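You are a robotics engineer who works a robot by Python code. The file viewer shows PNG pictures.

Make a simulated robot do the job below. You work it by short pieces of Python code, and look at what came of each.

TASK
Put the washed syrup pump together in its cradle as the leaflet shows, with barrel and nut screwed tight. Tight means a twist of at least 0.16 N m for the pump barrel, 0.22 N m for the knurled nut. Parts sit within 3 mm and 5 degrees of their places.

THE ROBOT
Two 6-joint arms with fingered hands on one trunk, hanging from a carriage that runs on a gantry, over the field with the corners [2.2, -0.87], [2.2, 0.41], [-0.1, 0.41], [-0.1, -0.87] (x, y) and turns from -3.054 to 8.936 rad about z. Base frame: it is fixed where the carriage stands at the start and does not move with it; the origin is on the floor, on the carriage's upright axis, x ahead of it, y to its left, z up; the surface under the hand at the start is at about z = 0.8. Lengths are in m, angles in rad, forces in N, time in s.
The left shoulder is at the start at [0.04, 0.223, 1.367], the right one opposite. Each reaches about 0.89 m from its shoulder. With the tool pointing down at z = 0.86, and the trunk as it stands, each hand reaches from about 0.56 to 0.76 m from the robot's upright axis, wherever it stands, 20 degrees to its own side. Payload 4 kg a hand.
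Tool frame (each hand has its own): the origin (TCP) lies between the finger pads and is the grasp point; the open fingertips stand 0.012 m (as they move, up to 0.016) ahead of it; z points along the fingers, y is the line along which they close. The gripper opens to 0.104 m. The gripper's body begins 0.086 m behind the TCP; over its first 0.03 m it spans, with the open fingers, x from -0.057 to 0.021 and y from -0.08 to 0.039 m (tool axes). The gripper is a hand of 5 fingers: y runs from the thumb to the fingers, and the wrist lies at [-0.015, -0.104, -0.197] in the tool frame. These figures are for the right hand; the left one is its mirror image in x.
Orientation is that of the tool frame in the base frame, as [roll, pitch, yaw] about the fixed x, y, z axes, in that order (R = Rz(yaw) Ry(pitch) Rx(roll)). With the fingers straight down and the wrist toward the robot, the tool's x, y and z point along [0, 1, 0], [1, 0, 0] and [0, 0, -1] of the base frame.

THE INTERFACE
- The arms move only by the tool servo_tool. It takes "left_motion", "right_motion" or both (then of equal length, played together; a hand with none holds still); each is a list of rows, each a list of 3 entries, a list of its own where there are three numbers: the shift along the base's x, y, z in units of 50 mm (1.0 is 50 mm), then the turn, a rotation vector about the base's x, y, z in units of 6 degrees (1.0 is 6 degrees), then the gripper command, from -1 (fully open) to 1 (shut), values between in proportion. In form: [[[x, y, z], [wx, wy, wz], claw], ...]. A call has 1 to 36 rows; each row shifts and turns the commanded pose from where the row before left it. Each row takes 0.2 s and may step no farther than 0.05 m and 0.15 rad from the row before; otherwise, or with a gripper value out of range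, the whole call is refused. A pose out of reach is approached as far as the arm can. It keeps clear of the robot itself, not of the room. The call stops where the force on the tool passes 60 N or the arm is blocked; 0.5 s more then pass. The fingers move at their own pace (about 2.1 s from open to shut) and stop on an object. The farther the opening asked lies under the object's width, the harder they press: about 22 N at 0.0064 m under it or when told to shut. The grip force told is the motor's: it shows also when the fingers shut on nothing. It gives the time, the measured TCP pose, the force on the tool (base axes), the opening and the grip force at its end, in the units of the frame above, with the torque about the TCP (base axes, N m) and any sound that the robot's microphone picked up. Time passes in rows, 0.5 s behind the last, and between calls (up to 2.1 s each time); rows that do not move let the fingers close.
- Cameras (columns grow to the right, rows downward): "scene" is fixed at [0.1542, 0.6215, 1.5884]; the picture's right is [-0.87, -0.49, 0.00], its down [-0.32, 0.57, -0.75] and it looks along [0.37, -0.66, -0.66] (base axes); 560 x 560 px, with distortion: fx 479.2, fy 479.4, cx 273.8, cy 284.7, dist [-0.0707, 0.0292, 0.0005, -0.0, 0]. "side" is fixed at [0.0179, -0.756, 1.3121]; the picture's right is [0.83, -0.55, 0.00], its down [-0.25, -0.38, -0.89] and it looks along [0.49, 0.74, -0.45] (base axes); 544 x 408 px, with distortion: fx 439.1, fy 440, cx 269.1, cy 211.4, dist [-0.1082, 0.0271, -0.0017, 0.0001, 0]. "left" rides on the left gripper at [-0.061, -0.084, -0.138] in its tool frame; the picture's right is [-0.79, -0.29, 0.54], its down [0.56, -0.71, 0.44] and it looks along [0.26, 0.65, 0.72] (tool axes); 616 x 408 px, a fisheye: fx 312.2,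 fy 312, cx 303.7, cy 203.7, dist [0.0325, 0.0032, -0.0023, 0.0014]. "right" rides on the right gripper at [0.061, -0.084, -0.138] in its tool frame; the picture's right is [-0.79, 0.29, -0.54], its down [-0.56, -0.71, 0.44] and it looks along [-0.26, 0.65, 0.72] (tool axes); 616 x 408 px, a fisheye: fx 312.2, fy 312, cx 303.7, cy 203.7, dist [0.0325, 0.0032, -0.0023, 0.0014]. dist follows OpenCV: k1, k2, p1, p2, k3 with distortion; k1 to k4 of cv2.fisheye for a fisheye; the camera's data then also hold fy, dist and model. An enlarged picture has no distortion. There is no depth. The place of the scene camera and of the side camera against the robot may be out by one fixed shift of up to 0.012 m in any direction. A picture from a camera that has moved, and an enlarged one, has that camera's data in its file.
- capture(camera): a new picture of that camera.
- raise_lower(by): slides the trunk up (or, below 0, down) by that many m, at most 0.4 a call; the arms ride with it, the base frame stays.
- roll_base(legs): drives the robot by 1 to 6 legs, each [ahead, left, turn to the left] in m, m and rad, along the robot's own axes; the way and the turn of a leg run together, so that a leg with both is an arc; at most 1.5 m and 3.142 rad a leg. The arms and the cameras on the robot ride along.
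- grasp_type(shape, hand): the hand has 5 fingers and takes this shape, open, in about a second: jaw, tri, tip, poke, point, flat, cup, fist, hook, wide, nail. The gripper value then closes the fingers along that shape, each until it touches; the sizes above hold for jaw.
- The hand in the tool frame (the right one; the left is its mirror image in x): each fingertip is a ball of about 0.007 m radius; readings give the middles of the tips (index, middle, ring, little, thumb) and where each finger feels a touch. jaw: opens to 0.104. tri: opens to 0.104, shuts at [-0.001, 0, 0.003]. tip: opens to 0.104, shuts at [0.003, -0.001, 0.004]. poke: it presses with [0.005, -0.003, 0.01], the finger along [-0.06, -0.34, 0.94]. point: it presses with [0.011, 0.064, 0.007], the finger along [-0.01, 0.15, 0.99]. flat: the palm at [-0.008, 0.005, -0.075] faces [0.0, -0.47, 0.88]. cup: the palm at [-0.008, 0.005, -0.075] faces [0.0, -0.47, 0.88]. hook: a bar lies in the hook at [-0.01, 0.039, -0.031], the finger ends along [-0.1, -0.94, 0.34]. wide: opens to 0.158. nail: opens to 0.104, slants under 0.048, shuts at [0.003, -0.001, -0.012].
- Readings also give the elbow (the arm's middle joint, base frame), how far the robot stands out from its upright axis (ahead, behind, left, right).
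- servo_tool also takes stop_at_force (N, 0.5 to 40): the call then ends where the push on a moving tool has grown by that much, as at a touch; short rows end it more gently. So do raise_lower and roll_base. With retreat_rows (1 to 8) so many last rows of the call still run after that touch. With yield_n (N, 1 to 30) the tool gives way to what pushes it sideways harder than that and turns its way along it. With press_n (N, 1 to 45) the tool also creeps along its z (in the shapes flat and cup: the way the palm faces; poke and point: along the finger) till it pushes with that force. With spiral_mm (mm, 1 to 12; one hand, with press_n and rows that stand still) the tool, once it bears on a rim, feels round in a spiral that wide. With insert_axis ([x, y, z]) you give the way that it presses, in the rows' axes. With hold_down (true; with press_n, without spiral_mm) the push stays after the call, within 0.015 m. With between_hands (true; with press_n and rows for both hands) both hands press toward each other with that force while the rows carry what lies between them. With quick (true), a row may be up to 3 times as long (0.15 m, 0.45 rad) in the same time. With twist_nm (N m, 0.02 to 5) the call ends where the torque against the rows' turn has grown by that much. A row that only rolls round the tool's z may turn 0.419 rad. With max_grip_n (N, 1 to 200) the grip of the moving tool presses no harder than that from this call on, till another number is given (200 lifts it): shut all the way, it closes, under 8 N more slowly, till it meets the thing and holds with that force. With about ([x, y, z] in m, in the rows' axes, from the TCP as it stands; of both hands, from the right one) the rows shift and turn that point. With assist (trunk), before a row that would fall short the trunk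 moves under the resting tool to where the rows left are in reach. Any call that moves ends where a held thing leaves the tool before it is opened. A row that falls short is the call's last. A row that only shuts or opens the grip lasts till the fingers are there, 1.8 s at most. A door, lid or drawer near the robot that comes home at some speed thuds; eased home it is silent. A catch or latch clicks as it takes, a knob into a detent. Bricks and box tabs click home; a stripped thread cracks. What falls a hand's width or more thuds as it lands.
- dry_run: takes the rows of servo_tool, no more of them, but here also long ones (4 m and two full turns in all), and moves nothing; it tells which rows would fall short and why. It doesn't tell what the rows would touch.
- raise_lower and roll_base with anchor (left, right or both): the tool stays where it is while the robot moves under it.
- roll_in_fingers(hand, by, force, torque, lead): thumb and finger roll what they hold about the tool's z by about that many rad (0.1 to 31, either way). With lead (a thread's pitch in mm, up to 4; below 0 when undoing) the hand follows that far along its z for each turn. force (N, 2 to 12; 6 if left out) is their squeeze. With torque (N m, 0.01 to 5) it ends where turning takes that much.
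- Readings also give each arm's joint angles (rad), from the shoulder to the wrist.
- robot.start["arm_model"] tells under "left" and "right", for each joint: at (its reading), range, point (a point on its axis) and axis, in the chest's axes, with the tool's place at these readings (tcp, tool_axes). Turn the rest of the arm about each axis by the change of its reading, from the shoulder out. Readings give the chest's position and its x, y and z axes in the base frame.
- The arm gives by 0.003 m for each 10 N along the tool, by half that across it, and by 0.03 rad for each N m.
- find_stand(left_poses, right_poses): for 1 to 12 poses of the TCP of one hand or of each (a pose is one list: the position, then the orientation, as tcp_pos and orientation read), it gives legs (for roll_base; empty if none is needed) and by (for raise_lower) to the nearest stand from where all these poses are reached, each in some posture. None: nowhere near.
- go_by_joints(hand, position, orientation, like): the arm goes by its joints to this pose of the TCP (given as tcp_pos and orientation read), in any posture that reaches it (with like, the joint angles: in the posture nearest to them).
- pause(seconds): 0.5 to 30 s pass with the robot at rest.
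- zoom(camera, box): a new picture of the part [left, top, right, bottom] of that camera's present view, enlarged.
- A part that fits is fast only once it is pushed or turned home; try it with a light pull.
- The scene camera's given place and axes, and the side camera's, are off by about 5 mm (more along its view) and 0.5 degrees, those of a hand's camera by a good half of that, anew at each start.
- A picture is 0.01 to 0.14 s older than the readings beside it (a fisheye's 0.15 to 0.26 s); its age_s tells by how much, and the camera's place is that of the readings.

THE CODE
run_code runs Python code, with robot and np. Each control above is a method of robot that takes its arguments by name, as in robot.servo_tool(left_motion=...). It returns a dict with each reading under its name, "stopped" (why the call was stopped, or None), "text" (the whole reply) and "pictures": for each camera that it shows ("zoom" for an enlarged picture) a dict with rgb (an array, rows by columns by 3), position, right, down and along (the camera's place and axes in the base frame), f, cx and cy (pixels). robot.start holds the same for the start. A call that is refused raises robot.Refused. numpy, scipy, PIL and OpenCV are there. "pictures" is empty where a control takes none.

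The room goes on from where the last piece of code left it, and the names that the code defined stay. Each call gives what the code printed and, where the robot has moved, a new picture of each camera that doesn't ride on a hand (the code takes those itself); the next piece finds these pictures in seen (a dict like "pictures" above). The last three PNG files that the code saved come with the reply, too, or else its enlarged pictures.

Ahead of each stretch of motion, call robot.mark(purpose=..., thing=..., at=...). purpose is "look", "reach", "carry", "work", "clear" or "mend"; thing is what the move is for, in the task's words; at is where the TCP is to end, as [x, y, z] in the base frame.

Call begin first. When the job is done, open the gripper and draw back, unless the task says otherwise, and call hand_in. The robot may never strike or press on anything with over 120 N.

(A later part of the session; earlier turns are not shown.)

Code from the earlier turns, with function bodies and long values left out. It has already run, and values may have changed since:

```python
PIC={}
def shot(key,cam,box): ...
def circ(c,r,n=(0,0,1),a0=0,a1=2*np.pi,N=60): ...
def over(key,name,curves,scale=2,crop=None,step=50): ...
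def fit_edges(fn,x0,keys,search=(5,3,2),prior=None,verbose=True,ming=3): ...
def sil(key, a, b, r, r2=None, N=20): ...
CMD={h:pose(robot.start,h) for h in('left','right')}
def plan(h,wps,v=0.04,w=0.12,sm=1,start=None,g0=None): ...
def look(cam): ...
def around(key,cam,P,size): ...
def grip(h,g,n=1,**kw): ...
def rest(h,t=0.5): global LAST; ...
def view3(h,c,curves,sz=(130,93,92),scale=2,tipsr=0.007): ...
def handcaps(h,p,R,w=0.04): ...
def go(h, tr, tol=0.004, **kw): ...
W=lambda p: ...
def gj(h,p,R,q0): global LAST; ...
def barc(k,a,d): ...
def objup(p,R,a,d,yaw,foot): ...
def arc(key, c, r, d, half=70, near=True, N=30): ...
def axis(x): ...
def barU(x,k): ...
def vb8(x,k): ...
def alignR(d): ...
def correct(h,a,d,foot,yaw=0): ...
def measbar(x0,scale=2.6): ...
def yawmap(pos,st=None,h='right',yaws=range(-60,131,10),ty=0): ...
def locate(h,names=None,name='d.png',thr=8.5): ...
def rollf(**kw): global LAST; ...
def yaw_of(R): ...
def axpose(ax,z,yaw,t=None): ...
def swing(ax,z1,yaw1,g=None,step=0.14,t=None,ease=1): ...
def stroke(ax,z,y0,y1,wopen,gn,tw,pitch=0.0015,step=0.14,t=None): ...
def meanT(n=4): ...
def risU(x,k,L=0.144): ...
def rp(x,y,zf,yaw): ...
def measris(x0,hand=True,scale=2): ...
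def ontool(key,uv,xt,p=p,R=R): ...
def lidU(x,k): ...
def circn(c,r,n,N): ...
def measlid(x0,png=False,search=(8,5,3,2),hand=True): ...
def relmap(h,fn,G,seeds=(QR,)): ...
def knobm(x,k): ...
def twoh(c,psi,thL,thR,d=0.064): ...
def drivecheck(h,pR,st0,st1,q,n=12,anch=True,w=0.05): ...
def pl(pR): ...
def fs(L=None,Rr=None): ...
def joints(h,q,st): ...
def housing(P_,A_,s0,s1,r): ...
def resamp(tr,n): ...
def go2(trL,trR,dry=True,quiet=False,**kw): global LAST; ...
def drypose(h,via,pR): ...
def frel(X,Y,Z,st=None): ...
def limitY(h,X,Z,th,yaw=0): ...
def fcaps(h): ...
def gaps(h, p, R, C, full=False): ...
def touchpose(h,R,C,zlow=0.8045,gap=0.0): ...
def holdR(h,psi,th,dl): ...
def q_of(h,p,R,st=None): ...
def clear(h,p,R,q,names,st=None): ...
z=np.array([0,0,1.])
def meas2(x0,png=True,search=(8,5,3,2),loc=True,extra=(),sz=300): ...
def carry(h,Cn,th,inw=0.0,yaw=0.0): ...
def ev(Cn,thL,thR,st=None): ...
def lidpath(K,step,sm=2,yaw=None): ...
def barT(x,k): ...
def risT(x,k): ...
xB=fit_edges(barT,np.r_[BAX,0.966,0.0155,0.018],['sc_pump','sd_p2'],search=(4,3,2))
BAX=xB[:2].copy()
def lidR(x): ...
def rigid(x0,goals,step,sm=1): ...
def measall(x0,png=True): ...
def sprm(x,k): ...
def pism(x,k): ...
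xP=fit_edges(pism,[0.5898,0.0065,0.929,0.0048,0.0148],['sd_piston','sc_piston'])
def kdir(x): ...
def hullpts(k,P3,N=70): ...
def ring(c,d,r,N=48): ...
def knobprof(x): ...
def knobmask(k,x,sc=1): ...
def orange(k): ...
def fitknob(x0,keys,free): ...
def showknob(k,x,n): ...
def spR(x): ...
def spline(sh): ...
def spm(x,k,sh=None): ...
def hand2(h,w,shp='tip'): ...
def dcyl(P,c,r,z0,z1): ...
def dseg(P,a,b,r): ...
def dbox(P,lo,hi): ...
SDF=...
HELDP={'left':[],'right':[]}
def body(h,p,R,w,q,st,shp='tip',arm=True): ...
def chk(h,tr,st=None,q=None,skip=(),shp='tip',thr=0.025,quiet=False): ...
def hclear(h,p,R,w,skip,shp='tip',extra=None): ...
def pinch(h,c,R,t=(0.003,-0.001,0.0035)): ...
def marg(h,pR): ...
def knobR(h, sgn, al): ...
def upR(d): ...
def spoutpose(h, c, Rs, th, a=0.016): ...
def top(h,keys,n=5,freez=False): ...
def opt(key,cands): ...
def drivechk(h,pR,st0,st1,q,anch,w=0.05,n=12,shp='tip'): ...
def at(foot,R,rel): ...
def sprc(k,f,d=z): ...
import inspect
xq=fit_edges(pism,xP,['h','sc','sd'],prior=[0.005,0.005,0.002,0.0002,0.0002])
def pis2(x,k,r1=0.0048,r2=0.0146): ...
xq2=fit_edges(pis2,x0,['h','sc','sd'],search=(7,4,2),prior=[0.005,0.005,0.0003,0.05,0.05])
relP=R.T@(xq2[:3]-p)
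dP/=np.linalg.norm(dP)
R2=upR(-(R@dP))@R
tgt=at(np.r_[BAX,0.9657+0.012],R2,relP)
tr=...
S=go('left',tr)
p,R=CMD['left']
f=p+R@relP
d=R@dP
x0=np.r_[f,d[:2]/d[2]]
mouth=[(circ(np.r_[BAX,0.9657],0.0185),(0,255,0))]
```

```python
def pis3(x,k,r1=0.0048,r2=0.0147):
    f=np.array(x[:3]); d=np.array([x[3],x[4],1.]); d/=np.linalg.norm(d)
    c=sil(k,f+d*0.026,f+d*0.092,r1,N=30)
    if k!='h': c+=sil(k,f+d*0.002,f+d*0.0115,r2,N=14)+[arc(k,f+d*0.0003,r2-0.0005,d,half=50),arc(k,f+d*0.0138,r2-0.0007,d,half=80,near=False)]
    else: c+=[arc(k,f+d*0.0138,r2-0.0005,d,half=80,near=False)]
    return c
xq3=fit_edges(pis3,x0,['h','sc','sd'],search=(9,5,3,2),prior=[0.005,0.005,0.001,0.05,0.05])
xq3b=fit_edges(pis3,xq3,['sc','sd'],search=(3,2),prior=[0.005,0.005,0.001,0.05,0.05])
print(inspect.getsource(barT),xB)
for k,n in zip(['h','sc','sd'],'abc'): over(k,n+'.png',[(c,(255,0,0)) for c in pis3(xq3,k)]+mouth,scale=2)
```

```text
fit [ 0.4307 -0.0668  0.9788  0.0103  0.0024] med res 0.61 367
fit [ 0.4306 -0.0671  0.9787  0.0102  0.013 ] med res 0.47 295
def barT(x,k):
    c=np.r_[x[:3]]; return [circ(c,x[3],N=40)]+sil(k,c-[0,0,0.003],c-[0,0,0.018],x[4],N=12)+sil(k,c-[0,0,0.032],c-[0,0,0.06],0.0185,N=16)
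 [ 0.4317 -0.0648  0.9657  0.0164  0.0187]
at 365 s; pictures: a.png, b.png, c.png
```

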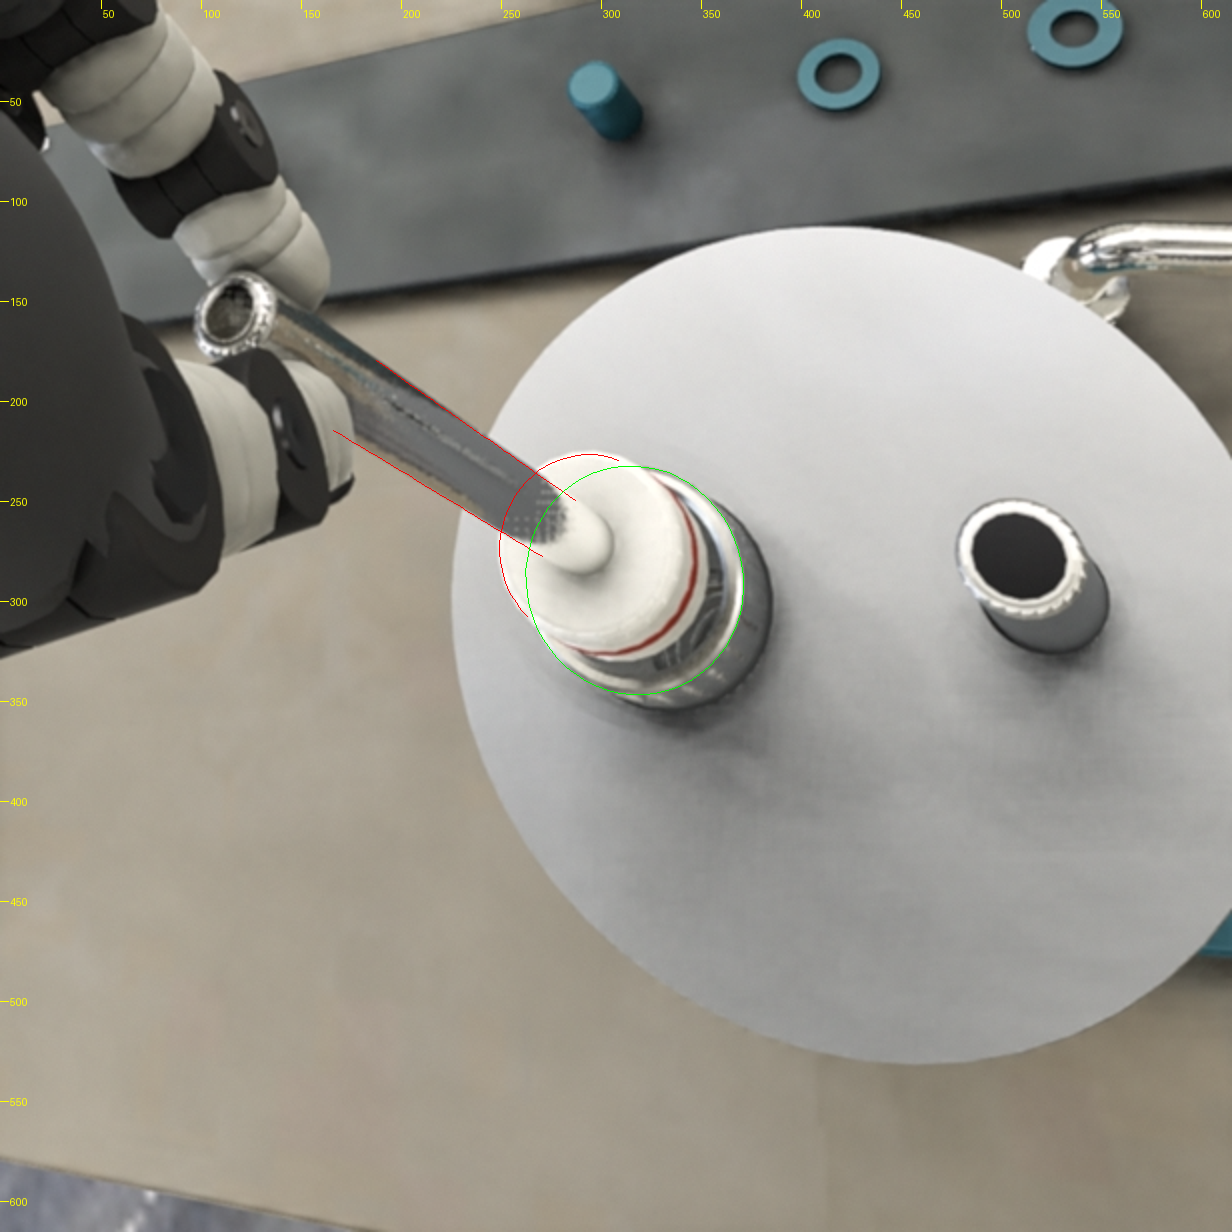

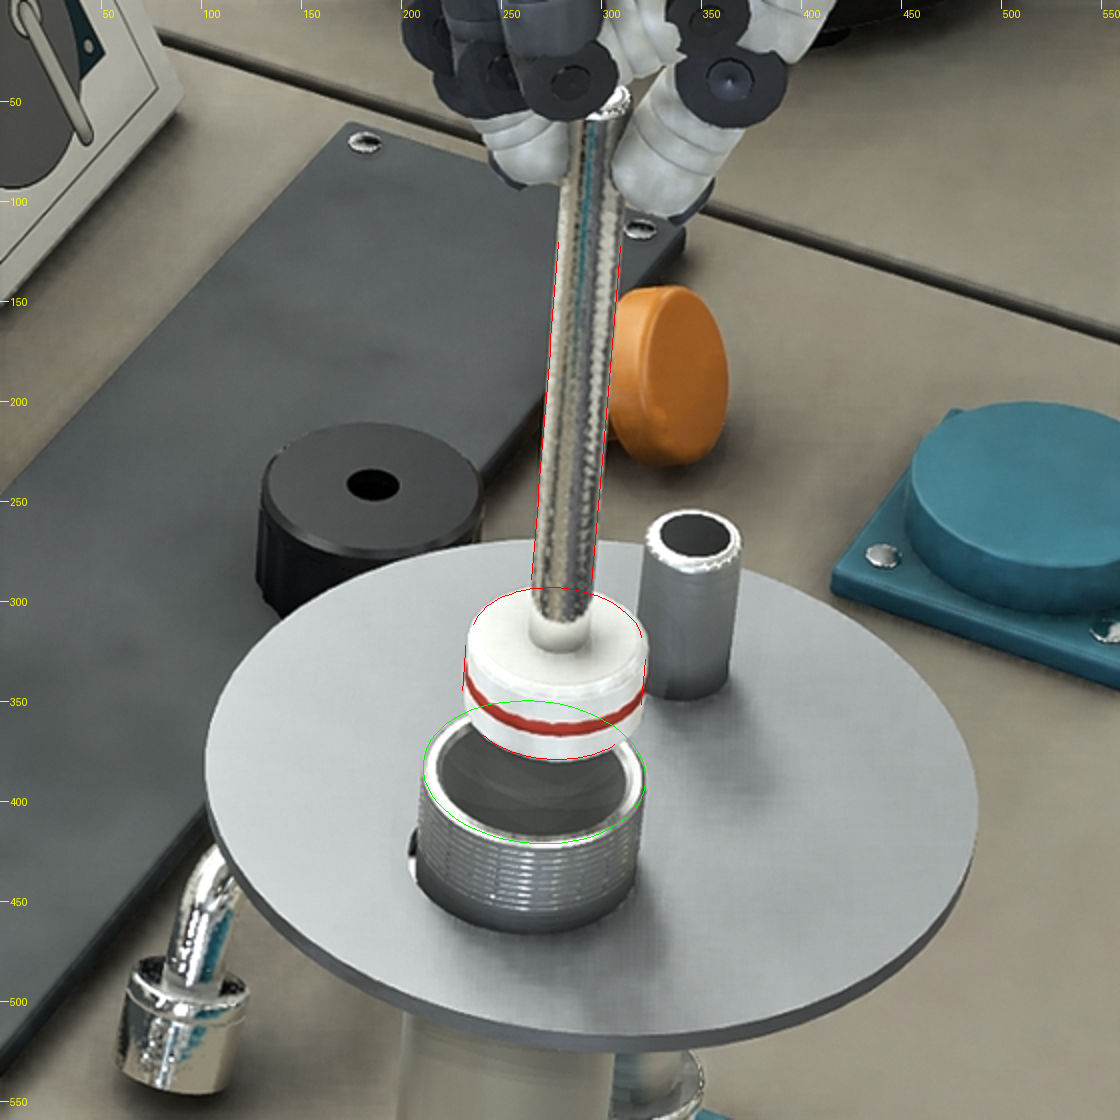

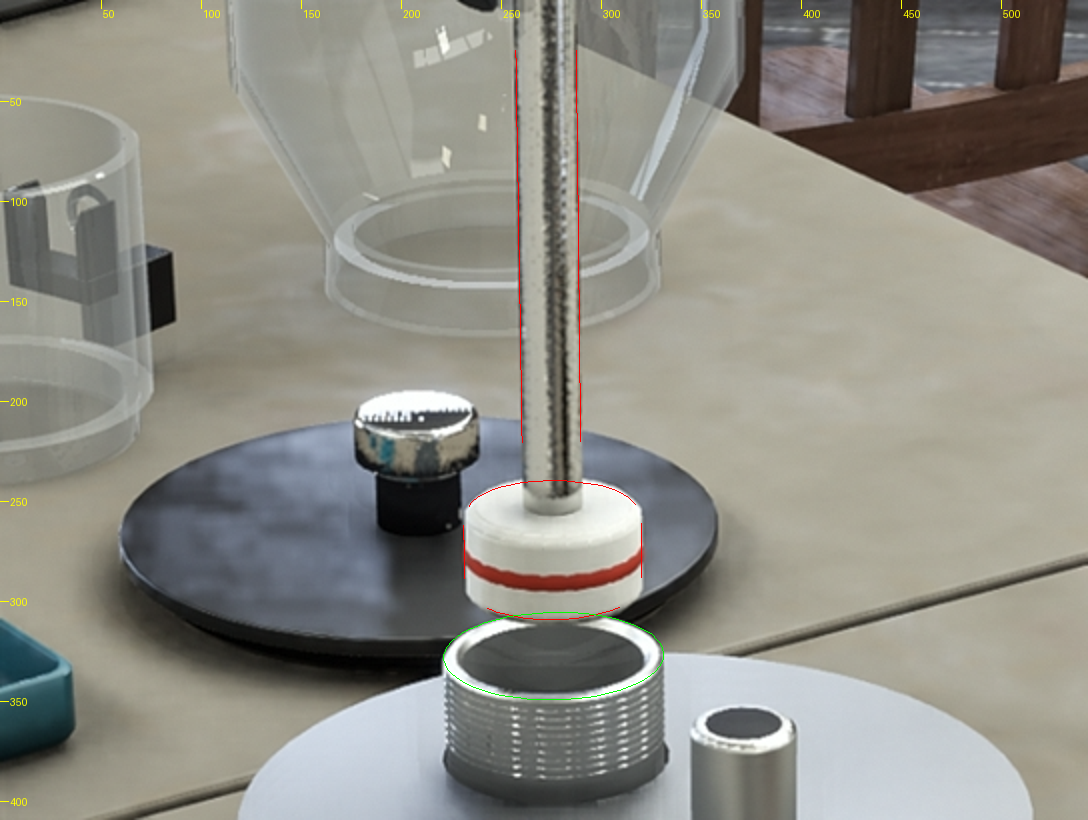

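```python
p,R=CMD['left']; f=(xq3[:3]+xq3b[:3])/2; relP=R.T@(f-p)
t1=at(np.r_[BAX,0.9745],R,relP); t2=at(np.r_[BAX,0.9675],R,relP)
tr=plan('left',[(t1[0],R,None,0.004),(t2[0],R,None,0.004)],sm=0)
S=go('left',tr,stop_at_force=2.5)
look('scene');look('side')
for k,cam,s in(('sc','scene',93),('sd','side',92)): around(k,cam,np.r_[BAX,0.99],s)
x0=np.r_[BAX,0.9675,0.01,0.005]
def pis4(x,k,r1=0.0048,r2=0.0147):
    f=np.array(x[:3]); d=np.array([x[3],x[4],1.]); d/=np.linalg.norm(d)
    return sil(k,f+d*0.026,f+d*0.092,r1,N=30)+sil(k,f+d*0.006,f+d*0.0115,r2,N=14)+[arc(k,f+d*0.0138,r2-0.0007,d,half=80,near=False)]
xq4=fit_edges(pis4,x0,['sc','sd'],search=(6,4,2),prior=[0.005,0.005,0.001,0.05,0.05])
for k,n in zip(['sc','sd'],'bc'): over(k,n+'.png',[(c,(255,0,0)) for c in pis4(xq4,k)],scale=2)
```

```text
t=366.4 left p [ 0.4304 -0.0612  1.0798] err mm [-0.9  0.  -0.3] deg [-0.07  0.07  0.02] F [-0.1, -0.4, -0.7] T [0.0, 0.01, 0.03] w 0.007 ff 7.7 stopped None
    ["left joints allow a turn about the tool's z of: [0.349, -0.698]", 'left_touch: [[-0.0045, 0.0044, 0.0027], -, -, -, [-0.0014, -0.0041, 0.0032]]']
fit [ 0.4313 -0.0618  0.9685  0.0131 -0.0182] med res 0.45 236
at 366 s; pictures: scene, side, b.png, c.png
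```

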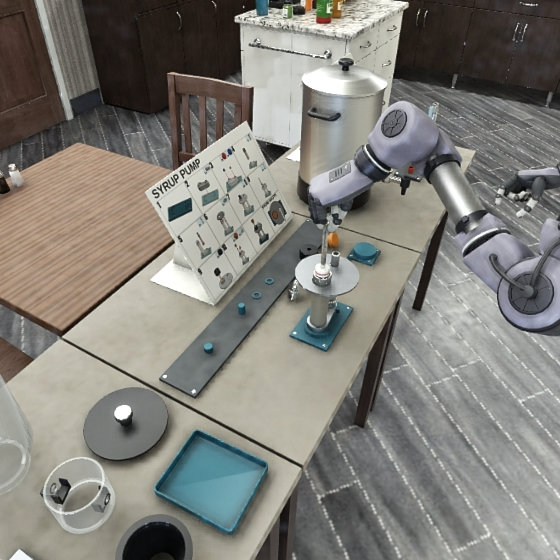

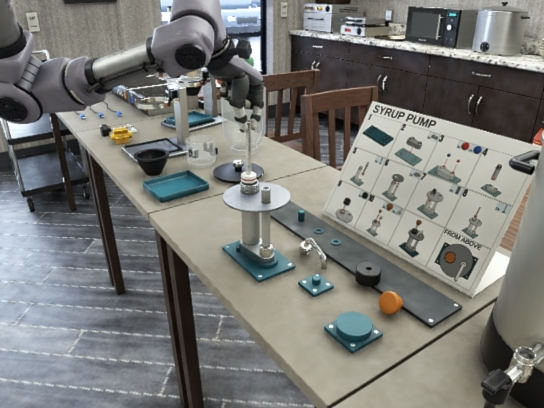

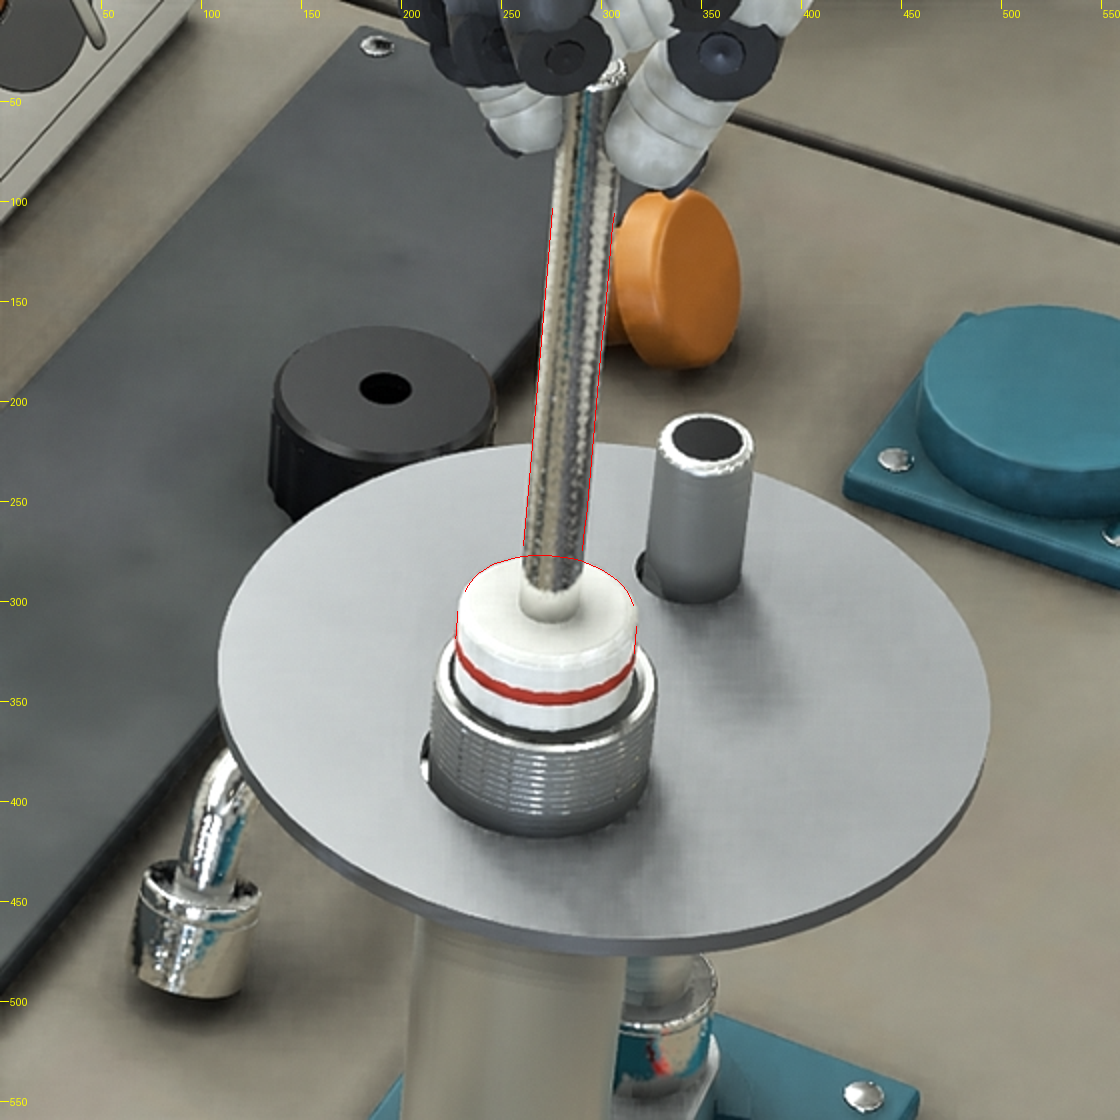

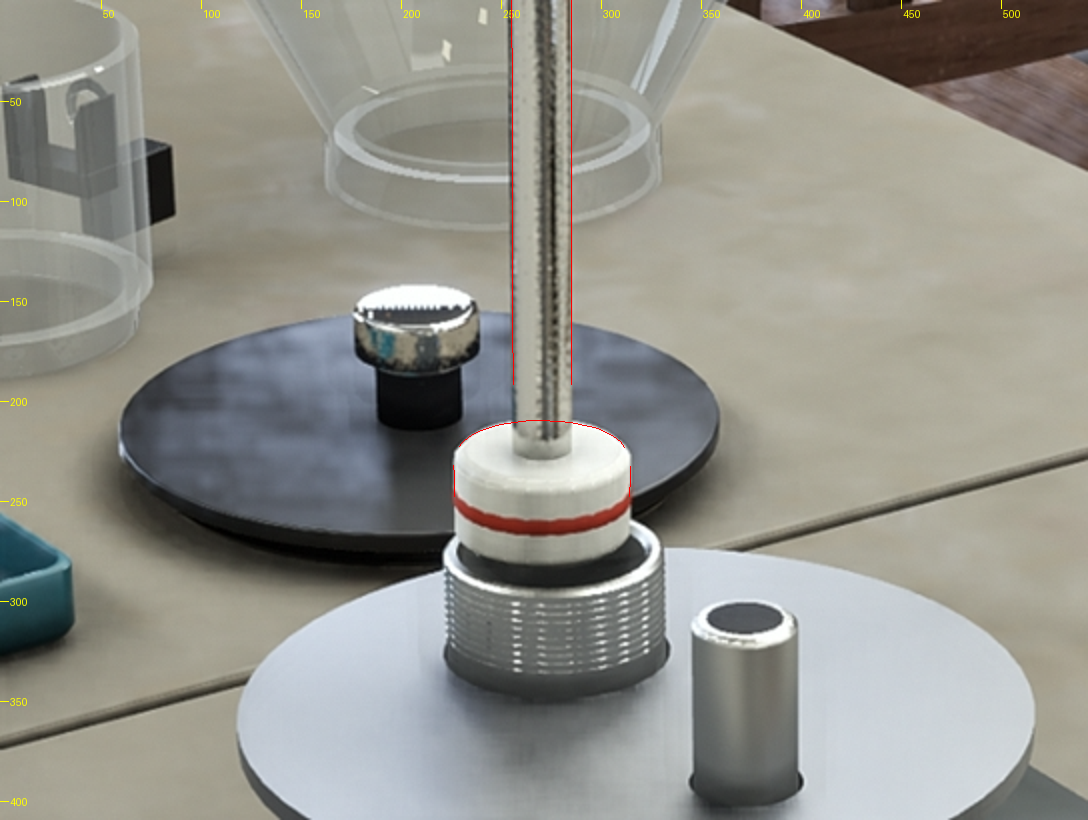

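```python
for i in range(4):
    rest('left',0.7)
    for k,cam,s in(('sc','scene',93),('sd','side',92)): around(k,cam,np.r_[BAX,0.99],s)
    x=fit_edges(pis4,np.r_[BAX,0.9682,0.01,0.0],['sc','sd'],search=(12,8,4,2),prior=[0.005,0.005,0.001,0.05,0.05])
for k,n in zip(['sc','sd'],'bc'): over(k,n+'.png',[(c,(255,0,0)) for c in pis4(x,k)],scale=2)
```

```text
t=367.1 left p [ 0.4306 -0.061   1.0801] err mm [-0.7  0.2 -0. ] deg [-0.05  0.02  0.03] F [-0.5, -0.4, -0.1] T [0.03, 0.02, -0.04] w 0.007 ff 7.4 stopped None
    ['left_mean force: [0.02, -0.04, -0.92]', 'left_touch: [[-0.0056, 0.0053, 0.0026], -, -, -, [-0.001, -0.004, 0.0033]]']
fit [ 0.4314 -0.0632  0.9683  0.009   0.0019] med res 0.31 237
t=367.8 left p [ 0.4306 -0.0609  1.0801] err mm [-0.7  0.3 -0. ] deg [-0.05  0.02  0.03] F [-0.4, 0.0, 0.1] T [-0.01, 0.02, 0.0] w 0.0072 ff 7.9 stopped None
    ['left_mean force: [-0.44, -0.13, -0.88]', 'left_touch: [[-0.0051, 0.0052, 0.0035], -, -, -, [-0.0027, -0.0035, 0.0026]]']
fit [ 0.4316 -0.0642  0.9683  0.0125 -0.0016] med res 0.3 236
t=368.5 left p [ 0.4306 -0.0609  1.0801] err mm [-0.7  0.3 -0. ] deg [-0.05  0.02  0.03] F [0.3, -0.4, -1.4] T [0.02, 0.0, 0.0] w 0.0072 ff 7.9 stopped None
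    ['left_mean force: [0.11, -0.03, -0.72]', 'left_touch: [[-0.0045, 0.0052, 0.003], -, -, -, [-0.0025, -0.004, 0.0028]]']
fit [ 0.4315 -0.0644  0.9684  0.0125  0.0003] med res 0.4 235
t=369.2 left p [ 0.4306 -0.0609  1.0801] err mm [-0.7  0.3 -0. ] deg [-0.05  0.02  0.03] F [-0.6, -0.1, -0.1] T [0.01, 0.0, 0.0] w 0.0072 ff 7.9 stopped None
    ['left_mean force: [0.13, 0.11, -0.79]', 'left_touch: [[-0.0048, 0.0047, 0.0029], -, -, -, [-0.0011, -0.0041, 0.0032]]']
fit [ 0.4316 -0.0644  0.9683  0.0075  0.0114] med res 0.29 238
at 369 s; pictures: scene, side, b.png, c.png
```

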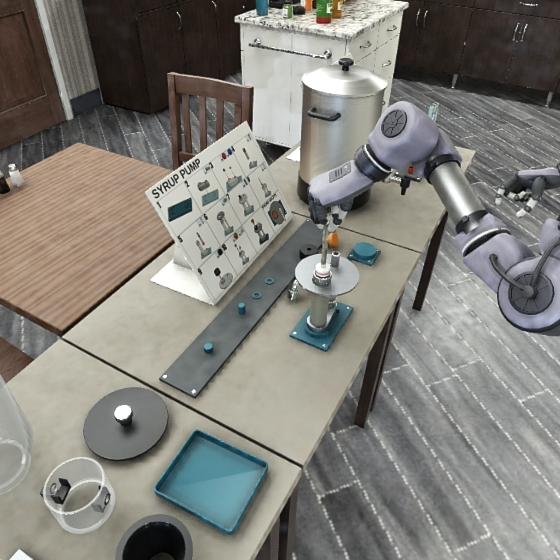

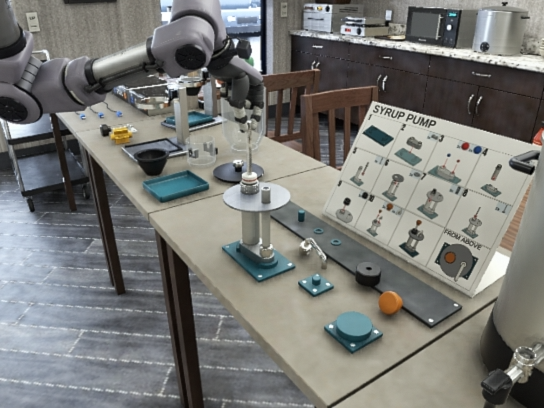

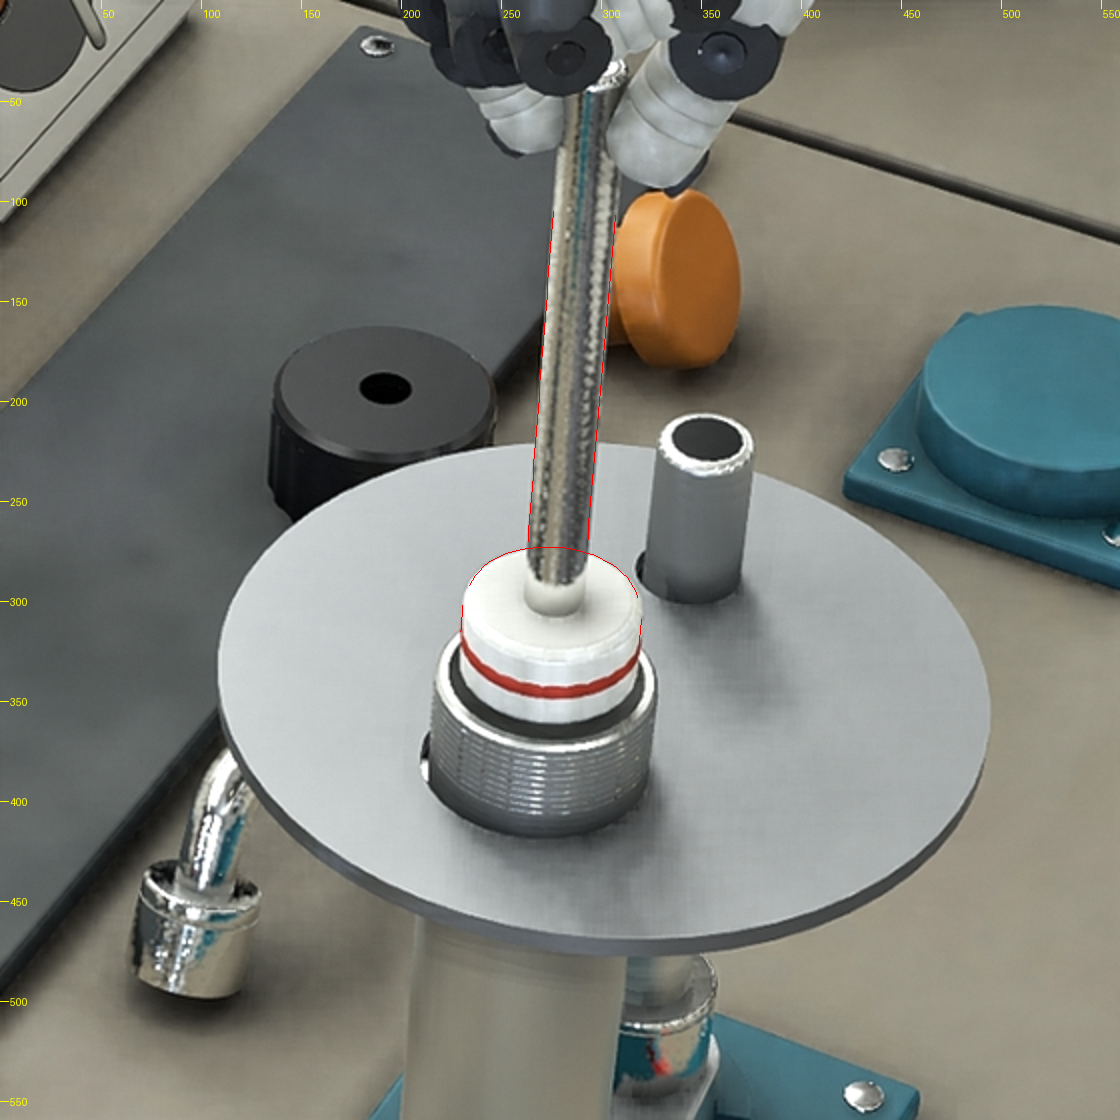

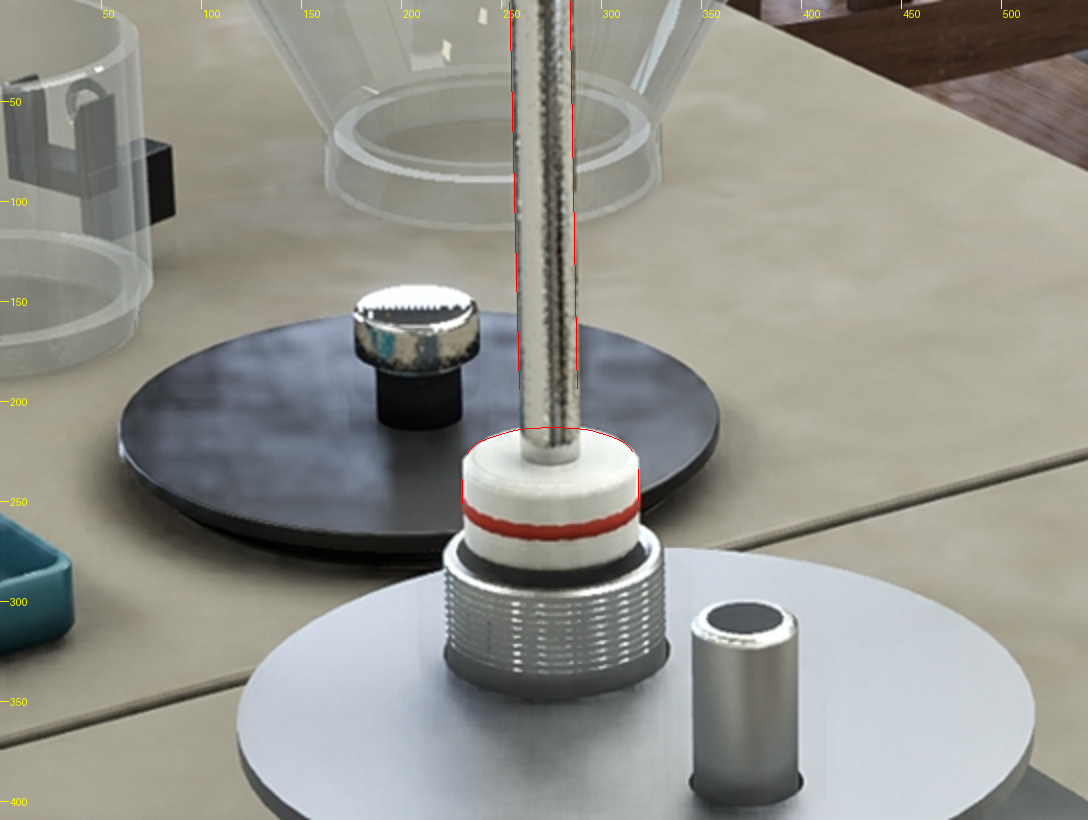

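```python
p,R=CMD['left']
d=np.array([0,-0.0002,0])
tr=plan('left',[(p+d-z*0.008,R,None,0.002),(p+d-z*0.057,R,None,0.005)],sm=0)
S=go('left',tr,stop_at_force=2.0)
print([l for l in S['text'].split('\n') if 'heard' in l])
rest('left',1.0); look('left'); locate('left',name='e.png')
p,R=CMD['left']; print('foot',p+R@relP)
tips=view3('left',np.r_[BAX,0.99],[],sz=(200,93,92),scale=1)
```

```text
t=372.6 left p [ 0.4318 -0.0609  1.0304] err mm [0. 0. 0.] deg [0. 0. 0.] F [-0.6, 0.5, -1.7] T [-0.02, -0.03, 0.02] w 0.0078 ff 7.1 stopped stopped in row 14 (left hand): the force on the tool changed by as much as was asked; the commanded pose now lies on the row's line, as far along as the tool got
    ["left joints allow a turn about the tool's z of: [1.396, -0.873]", "stopped in row 14 (left hand): the force on the tool changed by as much as was asked; the commanded pose now lies on the row's line, as far along as the tool got", 'left_touch: [[-0.0048, 0.0045, 0.0032], -, -, -, [-0.0021, -0.0042, 0.0034]]']
[]
t=373.6 left p [ 0.4317 -0.0608  1.0305] err mm [-0.1  0.1  0.1] deg [0. 0. 0.] F [0.2, 0.5, 0.4] T [0.02, 0.01, -0.02] w 0.0077 ff 7.9 stopped None
    ['left_mean force: [0.07, -0.11, -0.2]', 'left_touch: [[-0.0052, 0.0058, 0.003], -, -, -, [-0.0019, -0.0051, 0.0027]]']
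locate [ 0.4319 -0.0609  1.0309] -read [ 0.2 -0.1  0.4] -cmd [0.1 0.  0.5] [('c_mm', 0.3), ('p_pp', 0.4), ('p_pm', 0.1), ('p_mp', 0.1), ('p_mm', 0.2), ('w1', 0.1), ('w2', 0.2)]
foot [ 0.4323 -0.0645  0.9183]
at 374 s; pictures: scene, side, a.png, b.png, c.png
```

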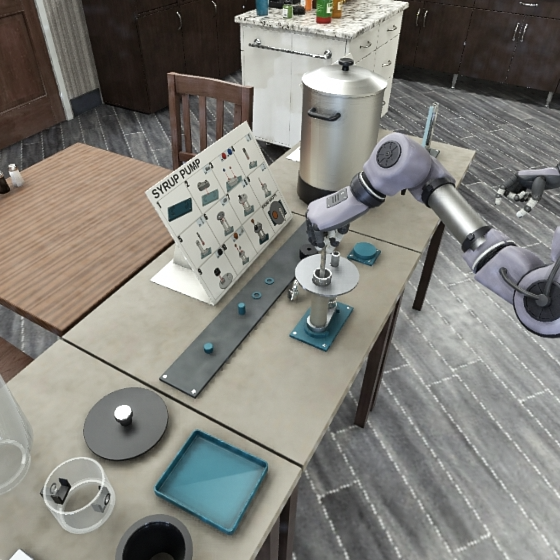

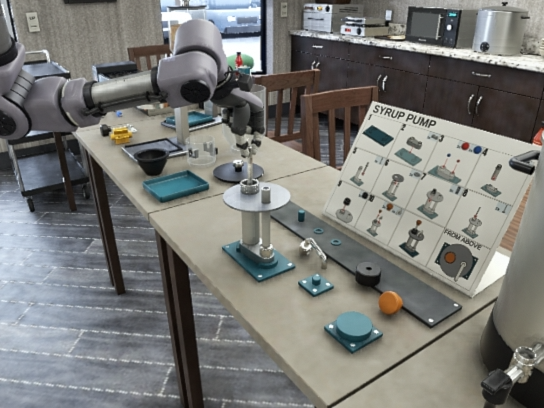

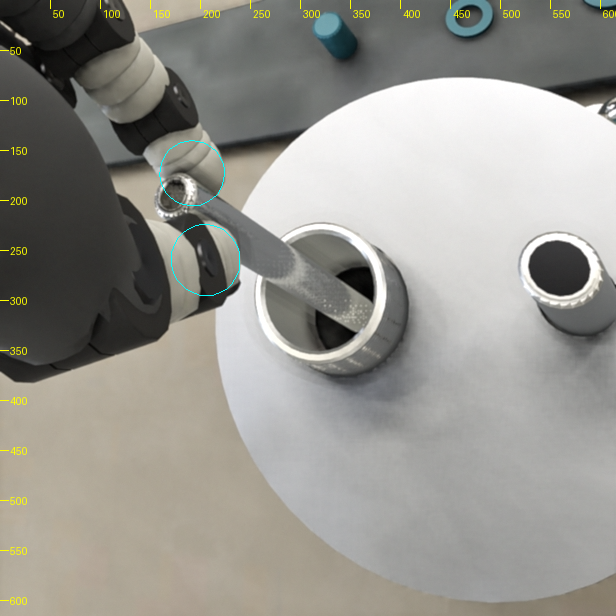

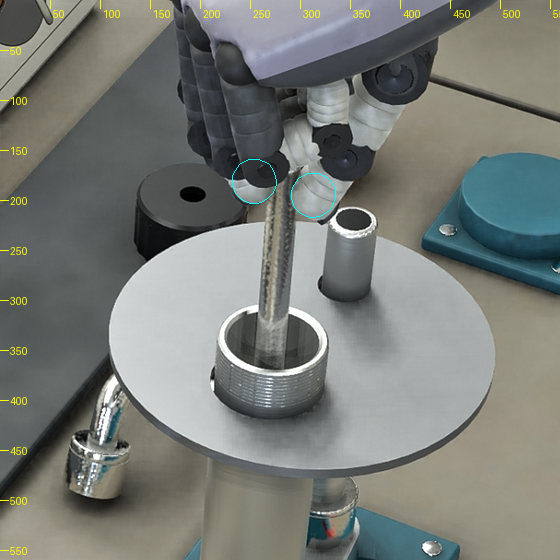

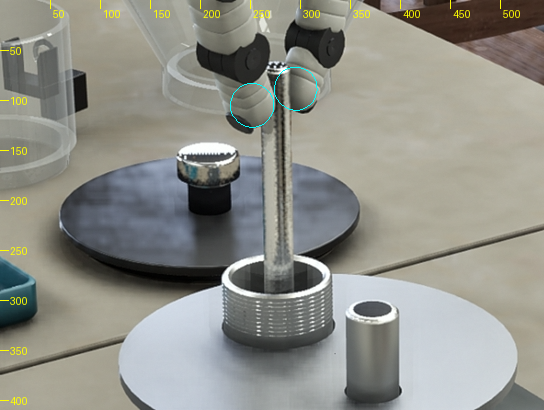

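```python
import os; print(os.getcwd())
over('h0','a.png',[(circ(np.r_[BAX,0.9657],0.0155),(255,0,0)),(circ(np.r_[BAX,0.9135],0.0128),(0,255,0)),(circ(np.r_[BAX,0.918],0.0128),(255,255,0))],scale=5,crop=(240,220,440,420))
print([k for k in PIC.keys()][-80:])
look('side'); s=shot('lf','side',[330,180,500,308]); over('lf','b.png',[],scale=2)
```

```text
/workdir/runs/start0
['left82_c_mm', 'left82_k_pp', 'left82_k_pm', 'left82_k_mm', 'left82_p_pp', 'left82_p_pm', 'left82_p_mp', 'left82_p_mm', 'left82_w1', 'left82_w2', 'left84_c_pp', 'left84_c_pm', 'left84_c_mp', 'left84_c_mm', 'left84_k_pm', 'left84_k_mm', 'left84_p_pp', 'left84_p_pm', 'left84_p_mp', 'left84_p_mm', 'left84_w1', 'left84_w2', 'left86_c_pp', 'left86_c_pm', 'left86_c_mp', 'left86_c_mm', 'left86_k_pm', 'left86_k_mm', 'left86_p_pp', 'left86_p_pm', 'left86_p_mp', 'left86_p_mm', 'left86_w1', 'left86_w2', 'left88_c_pp', 'left88_c_pm', 'left88_c_mp', 'left88_c_mm', 'left88_k_pm', 'left88_k_mm', 'left88_p_pp', 'left88_p_pm', 'left88_p_mp', 'left88_p_mm', 'left88_w1', 'left88_w2', 'h0', 'sd0', 'left93_k_pp', 'left93_k_mp', 'left93_w1', 'left93_w2', 'left96_k_pp', 'left96_k_mp', 'left96_w1', 'left96_w2', 'left99_c_pp', 'left99_c_pm', 'left99_c_mp', 'left99_c_mm', 'left99_k_pp', 'left99_k_mp', 'left99_p_pp', 'left99_p_pm', 'left99_p_mp', 'left99_p_mm', 'left99_w1', 'left99_w2', 'left101_c_pp', 'left101_c_pm', 'left101_c_mp', 'left101_c_mm', 'left101_k_pp', 'left101_k_mp', 'left101_p_pp', 'left101_p_pm', 'left101_p_mp', 'left101_p_mm', 'left101_w1', 'left101_w2']
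at 374 s; pictures: a.png, b.png
```

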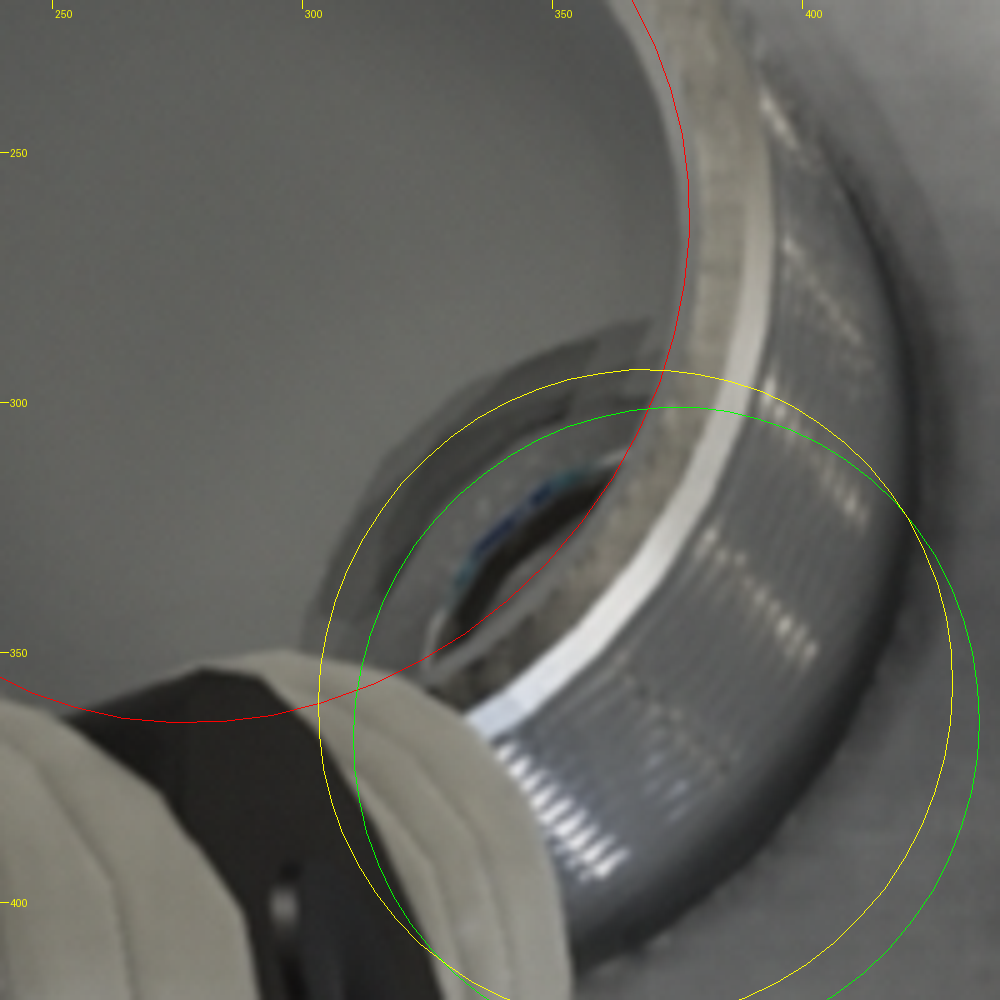

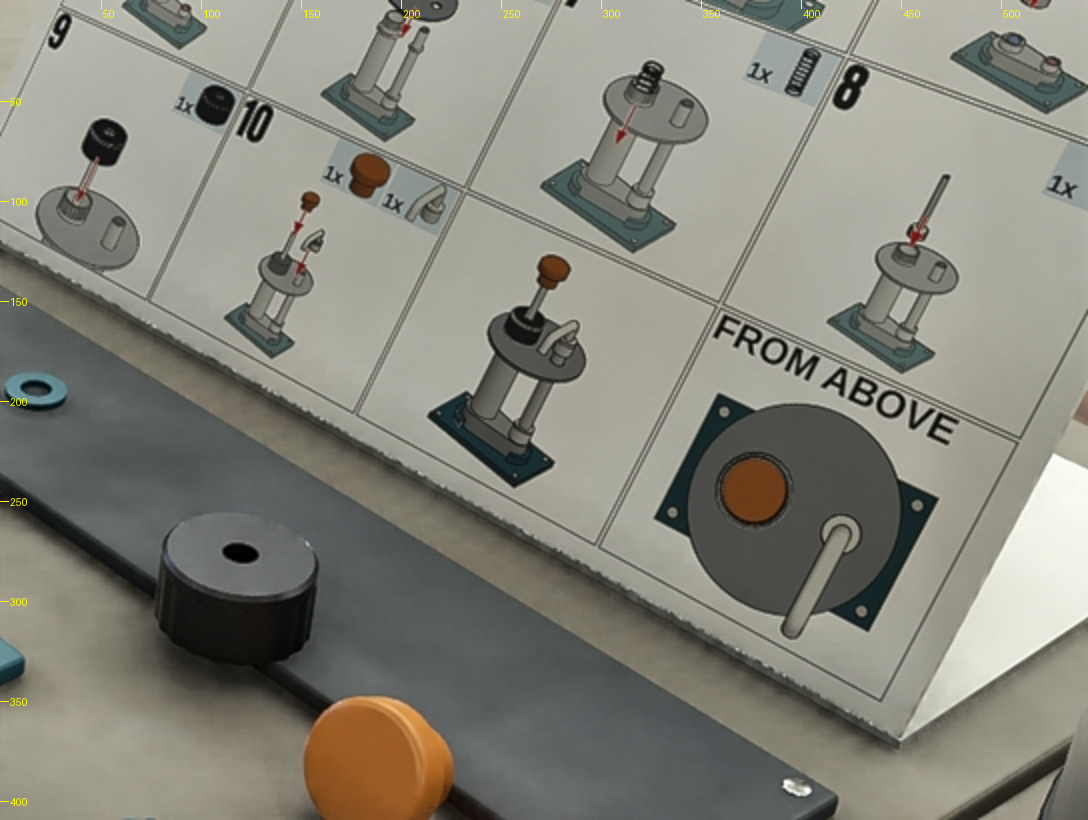

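```python
p,R=CMD['left']
robot.mark(purpose='work',thing='piston',at=[float(v) for v in p-z*0.003])
tr=plan('left',[(p-z*0.006,R,None,0.001)],sm=0)
S=go('left',tr,stop_at_force=4.0)
print([l for l in S['text'].split('\n') if 'heard' in l])
rest('left',0.7)
def rodm(x,k):
    t=np.array(x[:3]); d=np.array([x[3],x[4],1.]); d/=np.linalg.norm(d)
    return sil(k,t-d*0.058,t-d*0.022,0.0048,N=30)
tips=view3('left',np.r_[BAX,1.0],[(circ(np.r_[BAX,1.0385],0.0045),(255,0,0))],sz=(200,93,92),scale=2) if look('left') else None
```

```text
t=375.0 left p [ 0.4318 -0.0609  1.03  ] err mm [0. 0. 0.] deg [0. 0. 0.] F [0.1, 0.0, 0.7] T [0.01, -0.02, -0.01] w 0.0077 ff 7.2 stopped stopped in row 4 (left hand): the force on the tool changed by as much as was asked; the commanded pose now lies on the row's line, as far along as the tool got
    ["left joints allow a turn about the tool's z of: [1.396, -1.047]", "stopped in row 4 (left hand): the force on the tool changed by as much as was asked; the commanded pose now lies on the row's line, as far along as the tool got", 'left_touch: [[-0.0059, 0.0043, 0.0033], -, -, -, [-0.0007, -0.0047, 0.0031]]']
[]
t=375.7 left p [ 0.4318 -0.0609  1.0302] err mm [0.  0.  0.2] deg [0. 0. 0.] F [0.0, -0.7, 1.4] T [-0.01, 0.01, 0.0] w 0.0066 ff 7.5 stopped None
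    ['left_mean force: [-0.15, -0.03, 0.98]', 'left_touch: [[-0.0047, 0.0054, 0.0022], -, -, -, [-0.0012, -0.004, 0.0026]]']
at 376 s; pictures: scene, side, a.png, b.png, c.png
```

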